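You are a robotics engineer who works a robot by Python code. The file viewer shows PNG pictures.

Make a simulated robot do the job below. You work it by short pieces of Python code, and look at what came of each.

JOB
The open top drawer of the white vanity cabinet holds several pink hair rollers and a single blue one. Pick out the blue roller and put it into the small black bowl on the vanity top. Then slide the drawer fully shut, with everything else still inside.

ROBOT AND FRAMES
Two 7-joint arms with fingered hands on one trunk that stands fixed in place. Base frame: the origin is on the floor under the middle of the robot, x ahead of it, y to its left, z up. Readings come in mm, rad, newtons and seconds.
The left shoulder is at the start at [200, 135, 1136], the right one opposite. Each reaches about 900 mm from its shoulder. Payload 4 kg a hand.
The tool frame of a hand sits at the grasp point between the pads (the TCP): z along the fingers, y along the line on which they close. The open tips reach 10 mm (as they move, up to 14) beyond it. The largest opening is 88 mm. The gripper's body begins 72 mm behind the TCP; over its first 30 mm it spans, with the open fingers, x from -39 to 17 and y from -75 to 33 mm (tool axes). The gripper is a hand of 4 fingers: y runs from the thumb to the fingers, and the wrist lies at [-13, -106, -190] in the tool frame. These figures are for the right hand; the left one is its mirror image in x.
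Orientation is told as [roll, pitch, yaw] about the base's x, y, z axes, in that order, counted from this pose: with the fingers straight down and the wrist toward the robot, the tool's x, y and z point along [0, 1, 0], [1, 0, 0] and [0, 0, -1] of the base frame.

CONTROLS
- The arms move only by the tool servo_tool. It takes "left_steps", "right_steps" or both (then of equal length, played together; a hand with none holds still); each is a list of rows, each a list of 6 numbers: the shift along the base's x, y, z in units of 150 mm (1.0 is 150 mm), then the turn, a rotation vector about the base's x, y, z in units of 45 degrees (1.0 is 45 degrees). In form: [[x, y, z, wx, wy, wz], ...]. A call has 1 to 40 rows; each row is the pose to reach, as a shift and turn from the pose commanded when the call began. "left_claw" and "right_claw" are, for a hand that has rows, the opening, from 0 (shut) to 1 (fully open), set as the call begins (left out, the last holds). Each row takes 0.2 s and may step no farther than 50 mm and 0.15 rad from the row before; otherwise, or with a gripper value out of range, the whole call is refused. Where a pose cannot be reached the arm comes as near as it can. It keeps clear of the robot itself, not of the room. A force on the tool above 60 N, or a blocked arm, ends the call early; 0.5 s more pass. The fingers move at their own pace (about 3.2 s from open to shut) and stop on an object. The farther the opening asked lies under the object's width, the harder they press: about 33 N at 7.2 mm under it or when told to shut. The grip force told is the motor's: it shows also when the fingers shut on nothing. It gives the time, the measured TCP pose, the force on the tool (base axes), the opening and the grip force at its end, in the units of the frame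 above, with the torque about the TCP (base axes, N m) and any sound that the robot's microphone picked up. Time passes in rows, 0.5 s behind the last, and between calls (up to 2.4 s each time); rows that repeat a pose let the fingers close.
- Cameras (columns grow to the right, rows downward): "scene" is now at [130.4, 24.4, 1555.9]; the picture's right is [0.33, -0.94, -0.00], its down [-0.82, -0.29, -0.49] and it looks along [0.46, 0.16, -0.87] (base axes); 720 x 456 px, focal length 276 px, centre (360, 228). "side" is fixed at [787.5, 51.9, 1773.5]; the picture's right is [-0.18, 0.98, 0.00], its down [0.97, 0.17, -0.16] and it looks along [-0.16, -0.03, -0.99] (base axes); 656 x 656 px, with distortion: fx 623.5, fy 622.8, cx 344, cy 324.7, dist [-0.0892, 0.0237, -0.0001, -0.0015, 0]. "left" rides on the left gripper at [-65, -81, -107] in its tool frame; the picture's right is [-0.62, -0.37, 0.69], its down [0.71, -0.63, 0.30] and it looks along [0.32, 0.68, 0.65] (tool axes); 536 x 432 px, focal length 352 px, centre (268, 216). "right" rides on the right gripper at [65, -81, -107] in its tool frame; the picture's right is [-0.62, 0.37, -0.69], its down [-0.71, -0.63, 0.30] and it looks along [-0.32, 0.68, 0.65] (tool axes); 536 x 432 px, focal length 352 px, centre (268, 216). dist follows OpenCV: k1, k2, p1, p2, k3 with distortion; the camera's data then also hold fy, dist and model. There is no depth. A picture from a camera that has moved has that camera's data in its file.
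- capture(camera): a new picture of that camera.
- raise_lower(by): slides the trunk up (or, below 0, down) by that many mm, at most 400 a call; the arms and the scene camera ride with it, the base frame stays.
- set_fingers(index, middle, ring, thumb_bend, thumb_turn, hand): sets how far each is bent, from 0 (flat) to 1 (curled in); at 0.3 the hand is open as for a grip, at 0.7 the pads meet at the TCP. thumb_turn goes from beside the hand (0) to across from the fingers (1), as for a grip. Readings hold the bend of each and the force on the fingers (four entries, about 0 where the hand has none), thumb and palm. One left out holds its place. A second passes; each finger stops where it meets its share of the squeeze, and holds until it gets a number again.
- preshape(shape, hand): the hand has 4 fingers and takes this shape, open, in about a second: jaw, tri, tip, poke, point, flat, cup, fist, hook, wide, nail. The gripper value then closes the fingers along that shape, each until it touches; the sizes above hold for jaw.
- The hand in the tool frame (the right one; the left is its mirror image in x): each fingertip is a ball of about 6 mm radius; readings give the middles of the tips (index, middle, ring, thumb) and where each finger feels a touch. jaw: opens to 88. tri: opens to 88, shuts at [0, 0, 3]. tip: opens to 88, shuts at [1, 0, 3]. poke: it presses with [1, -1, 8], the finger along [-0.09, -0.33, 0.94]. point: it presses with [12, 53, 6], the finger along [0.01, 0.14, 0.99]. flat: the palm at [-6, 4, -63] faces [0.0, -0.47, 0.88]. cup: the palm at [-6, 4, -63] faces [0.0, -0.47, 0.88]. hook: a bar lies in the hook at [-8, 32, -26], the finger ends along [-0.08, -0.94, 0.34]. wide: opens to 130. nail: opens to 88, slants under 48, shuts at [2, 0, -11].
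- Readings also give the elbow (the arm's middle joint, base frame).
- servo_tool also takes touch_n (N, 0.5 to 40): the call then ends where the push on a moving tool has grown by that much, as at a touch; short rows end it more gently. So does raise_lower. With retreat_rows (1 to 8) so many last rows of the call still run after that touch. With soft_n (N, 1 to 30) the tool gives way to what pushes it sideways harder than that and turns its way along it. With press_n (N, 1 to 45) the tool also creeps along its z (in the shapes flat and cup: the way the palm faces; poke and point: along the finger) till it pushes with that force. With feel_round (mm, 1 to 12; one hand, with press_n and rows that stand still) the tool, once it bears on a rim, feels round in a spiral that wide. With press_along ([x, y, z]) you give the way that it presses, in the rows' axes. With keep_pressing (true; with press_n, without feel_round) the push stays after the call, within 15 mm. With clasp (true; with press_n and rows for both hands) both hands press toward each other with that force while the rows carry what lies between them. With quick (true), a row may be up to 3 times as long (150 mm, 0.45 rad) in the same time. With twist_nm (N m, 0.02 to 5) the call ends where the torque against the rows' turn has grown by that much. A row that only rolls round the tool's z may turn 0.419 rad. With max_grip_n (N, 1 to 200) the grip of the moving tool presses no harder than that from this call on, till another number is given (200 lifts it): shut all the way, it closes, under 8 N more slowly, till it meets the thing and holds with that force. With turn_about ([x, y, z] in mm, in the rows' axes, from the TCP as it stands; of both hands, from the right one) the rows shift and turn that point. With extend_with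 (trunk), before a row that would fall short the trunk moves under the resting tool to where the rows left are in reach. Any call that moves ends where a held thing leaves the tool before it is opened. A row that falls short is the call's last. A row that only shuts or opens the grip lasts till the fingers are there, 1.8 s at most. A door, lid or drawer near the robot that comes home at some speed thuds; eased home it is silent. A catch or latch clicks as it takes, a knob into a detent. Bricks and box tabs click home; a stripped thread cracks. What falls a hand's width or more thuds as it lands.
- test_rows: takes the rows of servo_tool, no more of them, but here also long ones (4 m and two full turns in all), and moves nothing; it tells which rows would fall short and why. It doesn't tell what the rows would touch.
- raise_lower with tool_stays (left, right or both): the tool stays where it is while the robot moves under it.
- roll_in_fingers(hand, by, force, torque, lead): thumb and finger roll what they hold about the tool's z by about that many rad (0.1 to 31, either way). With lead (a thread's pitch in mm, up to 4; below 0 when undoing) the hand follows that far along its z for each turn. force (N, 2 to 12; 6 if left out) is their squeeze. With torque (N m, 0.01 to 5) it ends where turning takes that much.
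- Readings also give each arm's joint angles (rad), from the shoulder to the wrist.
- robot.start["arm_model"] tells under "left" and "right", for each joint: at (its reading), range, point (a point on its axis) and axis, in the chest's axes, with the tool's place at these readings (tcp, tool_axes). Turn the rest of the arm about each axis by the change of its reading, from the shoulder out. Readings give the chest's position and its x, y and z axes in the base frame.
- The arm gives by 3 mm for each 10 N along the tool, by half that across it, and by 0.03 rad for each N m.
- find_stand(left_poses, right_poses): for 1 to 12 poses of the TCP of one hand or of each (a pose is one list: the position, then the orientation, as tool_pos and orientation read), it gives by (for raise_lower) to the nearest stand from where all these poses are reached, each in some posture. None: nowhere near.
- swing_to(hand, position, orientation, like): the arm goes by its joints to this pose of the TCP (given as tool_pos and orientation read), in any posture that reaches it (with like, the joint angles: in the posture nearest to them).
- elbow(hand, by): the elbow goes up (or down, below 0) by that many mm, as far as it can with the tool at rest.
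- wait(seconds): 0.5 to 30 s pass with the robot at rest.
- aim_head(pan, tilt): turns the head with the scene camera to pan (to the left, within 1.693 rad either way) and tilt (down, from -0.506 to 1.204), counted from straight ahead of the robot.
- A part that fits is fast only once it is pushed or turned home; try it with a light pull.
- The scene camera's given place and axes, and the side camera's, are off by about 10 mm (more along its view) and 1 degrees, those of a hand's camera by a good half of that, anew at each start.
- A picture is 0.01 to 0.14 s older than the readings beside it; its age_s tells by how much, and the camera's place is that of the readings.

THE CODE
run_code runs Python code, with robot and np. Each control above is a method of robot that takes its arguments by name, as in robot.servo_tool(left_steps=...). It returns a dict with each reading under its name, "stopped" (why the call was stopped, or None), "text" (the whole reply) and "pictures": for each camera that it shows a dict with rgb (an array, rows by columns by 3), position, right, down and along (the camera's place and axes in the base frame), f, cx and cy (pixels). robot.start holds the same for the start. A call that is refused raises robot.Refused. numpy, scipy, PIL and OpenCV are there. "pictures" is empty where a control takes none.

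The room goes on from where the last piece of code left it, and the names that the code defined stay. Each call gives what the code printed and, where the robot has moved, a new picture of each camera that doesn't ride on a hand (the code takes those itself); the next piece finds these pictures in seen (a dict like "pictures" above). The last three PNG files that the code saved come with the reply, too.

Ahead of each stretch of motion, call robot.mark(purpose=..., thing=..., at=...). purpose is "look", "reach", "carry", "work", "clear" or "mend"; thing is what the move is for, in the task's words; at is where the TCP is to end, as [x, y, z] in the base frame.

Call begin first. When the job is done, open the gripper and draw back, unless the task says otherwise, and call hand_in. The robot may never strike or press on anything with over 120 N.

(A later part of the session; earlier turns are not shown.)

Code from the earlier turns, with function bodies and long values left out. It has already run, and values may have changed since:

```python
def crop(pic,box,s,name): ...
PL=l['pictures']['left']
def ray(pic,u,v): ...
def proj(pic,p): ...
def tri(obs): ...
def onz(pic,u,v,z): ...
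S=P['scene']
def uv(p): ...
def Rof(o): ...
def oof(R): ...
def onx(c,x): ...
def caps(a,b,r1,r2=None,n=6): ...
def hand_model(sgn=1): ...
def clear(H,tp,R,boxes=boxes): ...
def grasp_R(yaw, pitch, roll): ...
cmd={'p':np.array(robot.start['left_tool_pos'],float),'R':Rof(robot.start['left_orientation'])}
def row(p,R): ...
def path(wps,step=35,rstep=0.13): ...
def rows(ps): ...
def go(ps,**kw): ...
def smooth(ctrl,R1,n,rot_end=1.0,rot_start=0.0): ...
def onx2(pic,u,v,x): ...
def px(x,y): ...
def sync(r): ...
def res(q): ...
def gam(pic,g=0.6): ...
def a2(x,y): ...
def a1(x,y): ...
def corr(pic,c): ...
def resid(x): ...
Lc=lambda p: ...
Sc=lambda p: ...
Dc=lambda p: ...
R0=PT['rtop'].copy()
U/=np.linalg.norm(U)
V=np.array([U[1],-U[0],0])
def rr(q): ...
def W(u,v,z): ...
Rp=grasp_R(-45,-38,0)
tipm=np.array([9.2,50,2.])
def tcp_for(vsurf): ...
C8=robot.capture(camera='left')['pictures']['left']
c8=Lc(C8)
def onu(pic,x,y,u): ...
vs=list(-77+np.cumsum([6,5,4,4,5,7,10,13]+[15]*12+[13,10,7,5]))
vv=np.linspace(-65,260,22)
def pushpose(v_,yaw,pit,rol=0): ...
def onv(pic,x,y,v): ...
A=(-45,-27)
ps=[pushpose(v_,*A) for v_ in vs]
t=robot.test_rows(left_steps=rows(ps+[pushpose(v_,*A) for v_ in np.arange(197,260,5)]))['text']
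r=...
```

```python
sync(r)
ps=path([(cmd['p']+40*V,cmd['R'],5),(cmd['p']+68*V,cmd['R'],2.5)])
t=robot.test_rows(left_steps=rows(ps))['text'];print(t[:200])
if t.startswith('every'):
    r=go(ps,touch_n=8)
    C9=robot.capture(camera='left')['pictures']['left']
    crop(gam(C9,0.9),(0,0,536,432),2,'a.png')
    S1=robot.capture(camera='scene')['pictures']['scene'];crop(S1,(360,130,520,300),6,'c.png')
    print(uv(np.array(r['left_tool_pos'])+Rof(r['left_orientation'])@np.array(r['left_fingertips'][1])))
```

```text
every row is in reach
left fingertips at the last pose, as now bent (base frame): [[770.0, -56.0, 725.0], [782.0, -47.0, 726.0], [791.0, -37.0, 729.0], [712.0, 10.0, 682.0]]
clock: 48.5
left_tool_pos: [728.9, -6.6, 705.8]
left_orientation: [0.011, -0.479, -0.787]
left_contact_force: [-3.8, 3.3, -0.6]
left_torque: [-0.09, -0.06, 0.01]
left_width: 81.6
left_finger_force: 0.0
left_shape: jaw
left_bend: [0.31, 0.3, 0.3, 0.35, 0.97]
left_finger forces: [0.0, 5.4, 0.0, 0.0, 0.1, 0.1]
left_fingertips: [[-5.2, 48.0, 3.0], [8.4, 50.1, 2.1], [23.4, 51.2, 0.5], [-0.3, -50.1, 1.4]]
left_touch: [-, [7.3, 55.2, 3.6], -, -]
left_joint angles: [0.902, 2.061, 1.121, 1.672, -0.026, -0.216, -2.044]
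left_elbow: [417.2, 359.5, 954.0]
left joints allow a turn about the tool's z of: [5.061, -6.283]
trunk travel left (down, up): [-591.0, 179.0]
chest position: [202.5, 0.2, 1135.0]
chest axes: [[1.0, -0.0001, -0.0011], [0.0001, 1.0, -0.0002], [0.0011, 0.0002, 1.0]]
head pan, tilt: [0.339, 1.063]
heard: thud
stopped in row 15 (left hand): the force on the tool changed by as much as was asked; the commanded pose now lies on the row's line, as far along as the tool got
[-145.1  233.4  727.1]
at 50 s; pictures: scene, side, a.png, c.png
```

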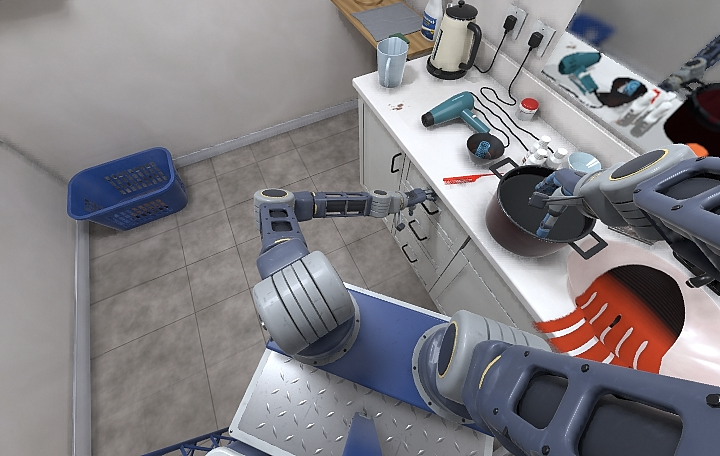

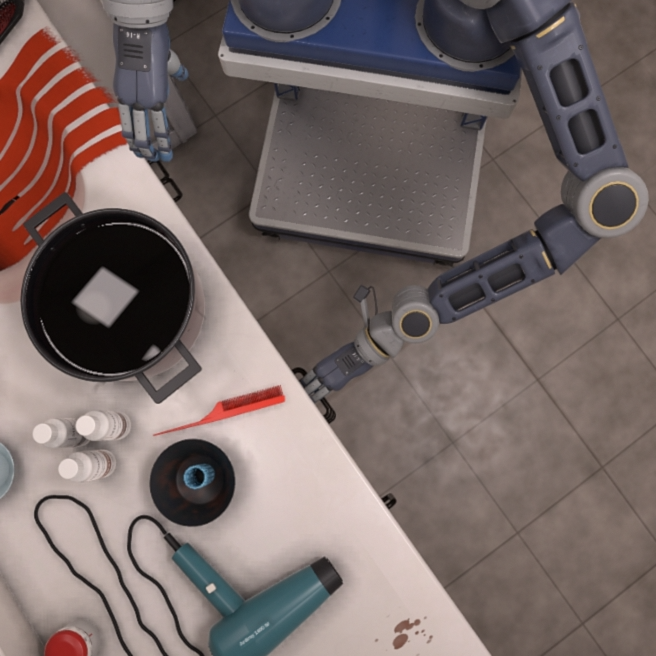

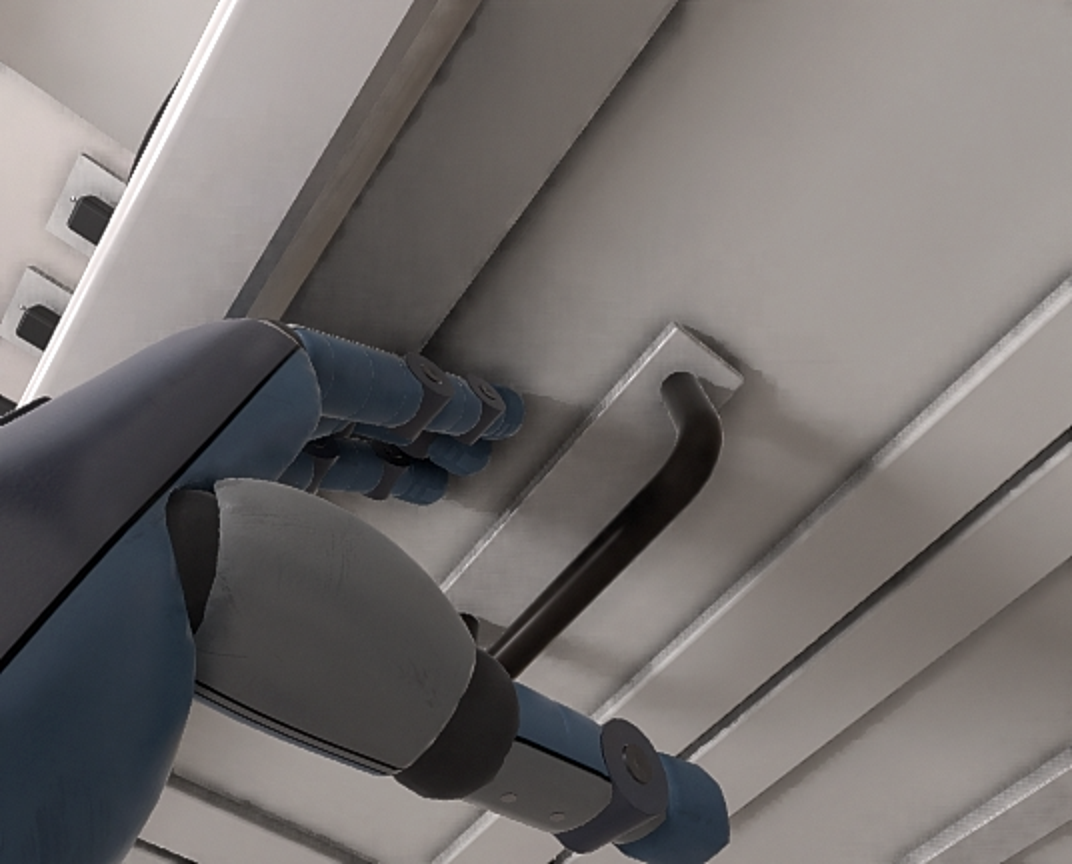

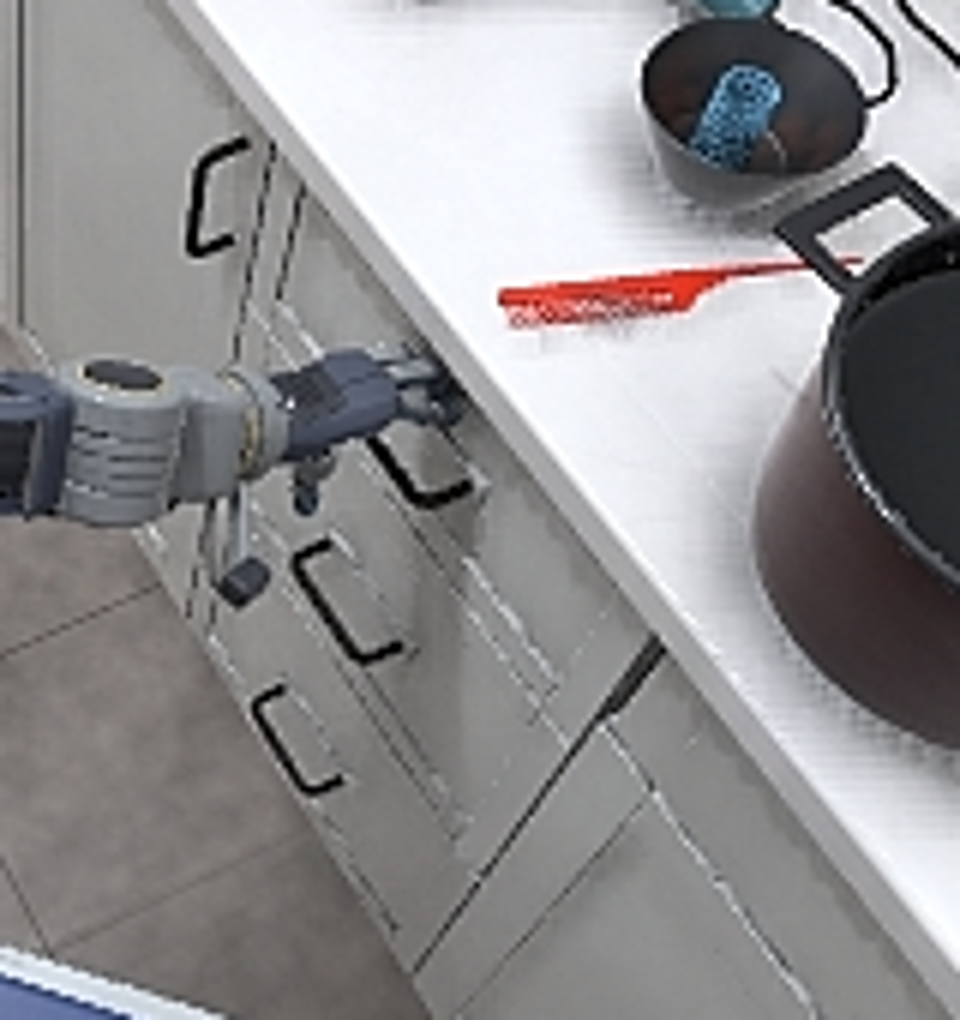

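```python
sync(r)
end=cmd['p']-120*V+[0,0,45]
ps=smooth([cmd['p']-70*V,end],cmd['R'],7)
t=robot.test_rows(left_steps=rows(ps))['text'];print(t[:200])
if t.startswith('every'):
    robot.mark(purpose='clear',thing='top drawer',at=list(end))
    r=go(ps)
    C10=robot.capture(camera='left')['pictures']['left']
    crop(gam(C10,0.9),(0,0,536,432),2,'a.png')
    S1=robot.capture(camera='scene')['pictures']['scene'];crop(S1,(360,130,520,300),6,'c.png')
```

```text
every row is in reach
left fingertips at the last pose, as now bent (base frame): [[672.0, 43.0, 770.0], [683.0, 52.0, 771.0], [693.0, 62.0, 774.0], [613.0, 109.0, 727.0]]
clock: 54.3
left_tool_pos: [645.7, 76.8, 751.0]
left_orientation: [0.009, -0.477, -0.787]
left_contact_force: [-0.8, 0.1, -0.7]
left_torque: [0.01, 0.06, 0.01]
left_width: 81.6
left_finger_force: 0.0
left_shape: jaw
left_bend: [0.31, 0.3, 0.3, 0.35, 0.97]
left_finger forces: [0.0, 0.1, 0.0, 0.1, 0.1, 0.0]
left_fingertips: [[-5.2, 48.0, 3.0], [8.4, 50.1, 2.1], [23.4, 51.2, 0.5], [-0.3, -50.1, 1.4]]
left_joint angles: [1.239, 1.899, 0.972, 2.019, -0.068, -0.216, -2.019]
left_elbow: [337.9, 441.3, 999.7]
left joints allow a turn about the tool's z of: [4.712, -5.934]
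trunk travel left (down, up): [-591.0, 179.0]
chest position: [202.4, 0.3, 1135.0]
chest axes: [[1.0, -0.0001, -0.0011], [0.0001, 1.0, -0.0002], [0.0011, 0.0002, 1.0]]
head pan, tilt: [0.339, 1.063]
at 56 s; pictures: scene, side, a.png, c.png
```

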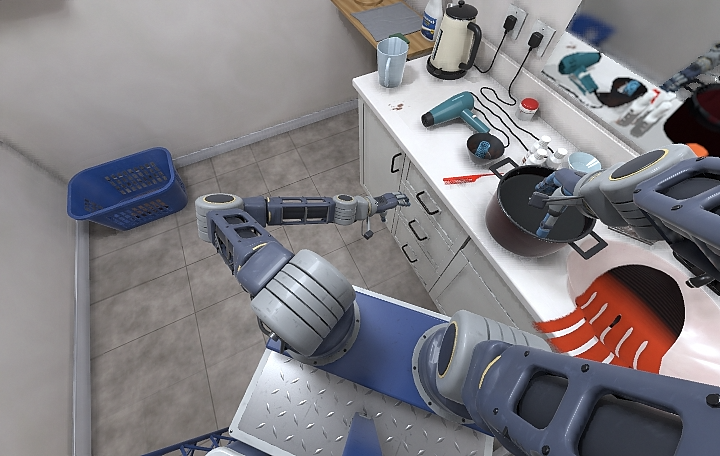

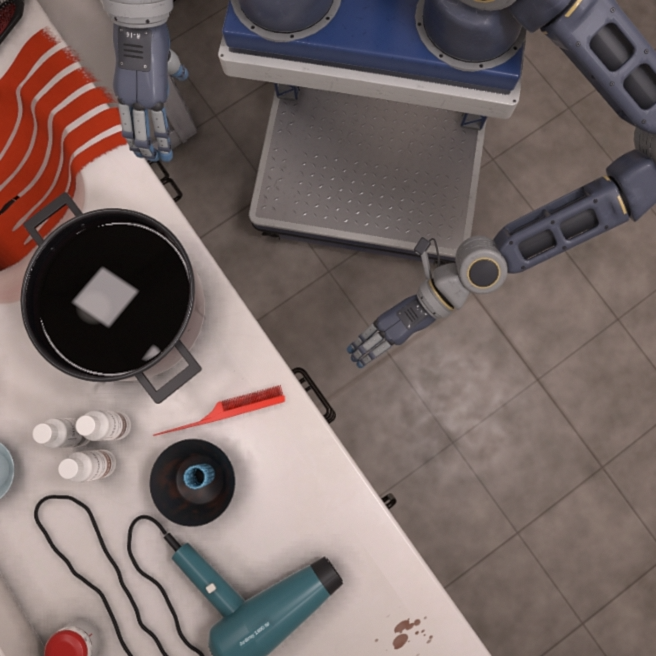

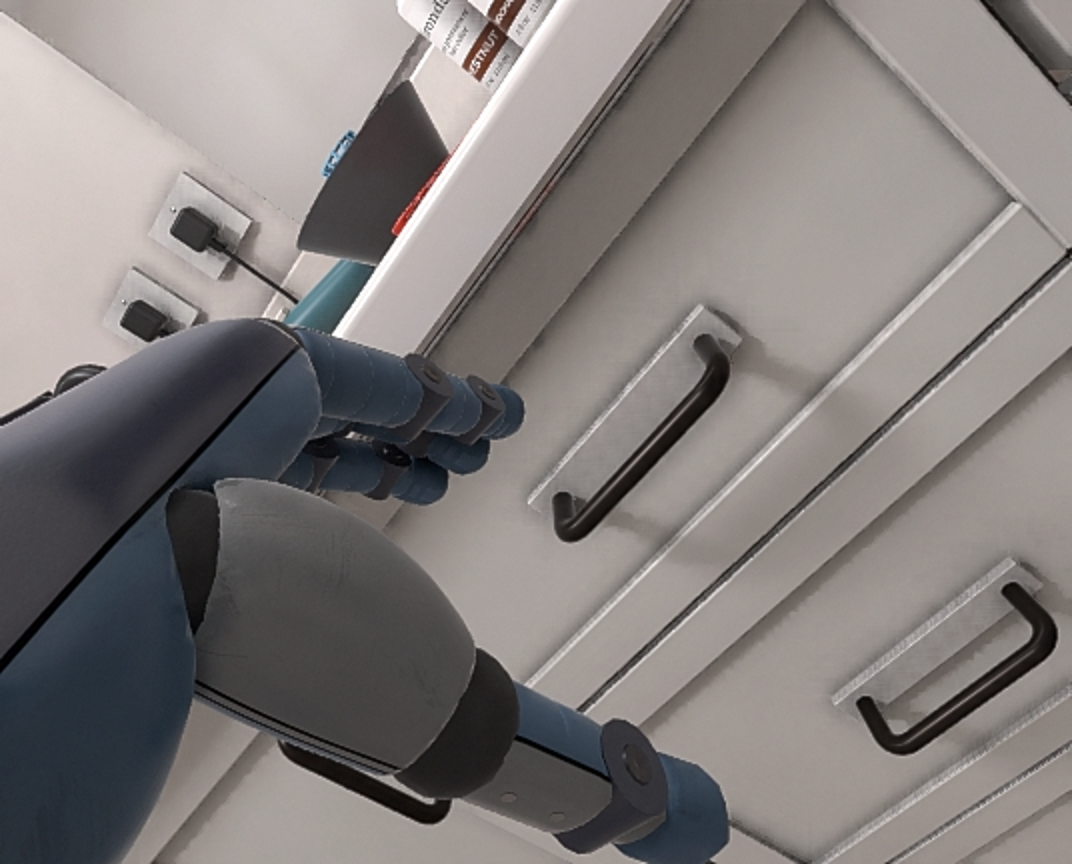

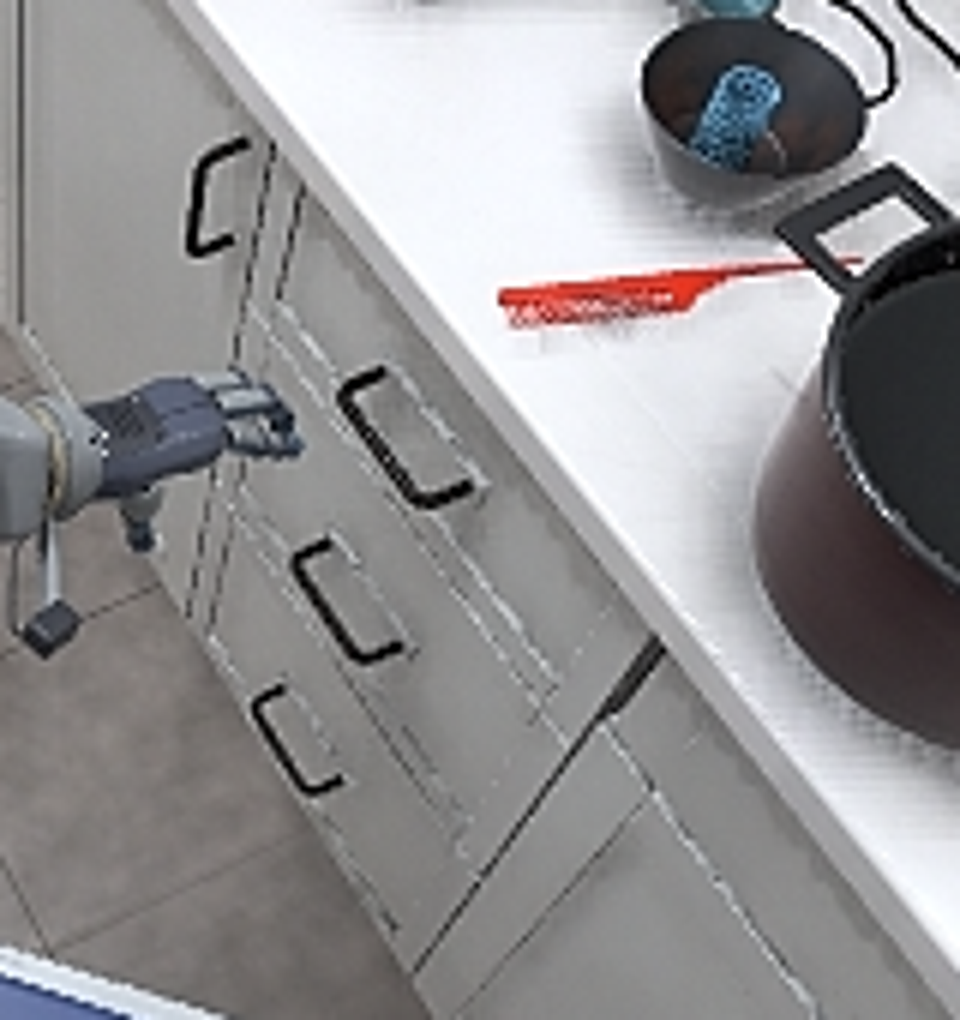

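```python
c10=Lc(C10);s1=Sc(S1)
for n,a,b in [('top R',(706,343),(468,487)),('top L',(563,500),(381,372)),('2nd R',(1012,591),(398,647)),('2nd L',(866,704),(328,543))]:
    p,e=tri([(c10,a[0]/2,a[1]/2),(s1,360+b[0]/6,130+b[1]/6)]);print(n,uv(p),e)
```

```text
top R [-194.9  232.5  693.2] [array([ 1.4, -0.6]), array([-0.1, -0.3])]
top L [-99.2 231.  694. ] [array([ 0.6, -0.4]), array([-0.1, -0.1])]
2nd R [-194.5  233.4  477.4] [array([2.5, 0.1]), array([ 0. , -0.5])]
2nd L [-98.3 232.7 478.7] [array([ 1.4, -0.4]), array([-0.1, -0.3])]
at 56 s; pictures: none, as the robot has not moved
```

Request:
hand_in()

```text
Handed in.
```

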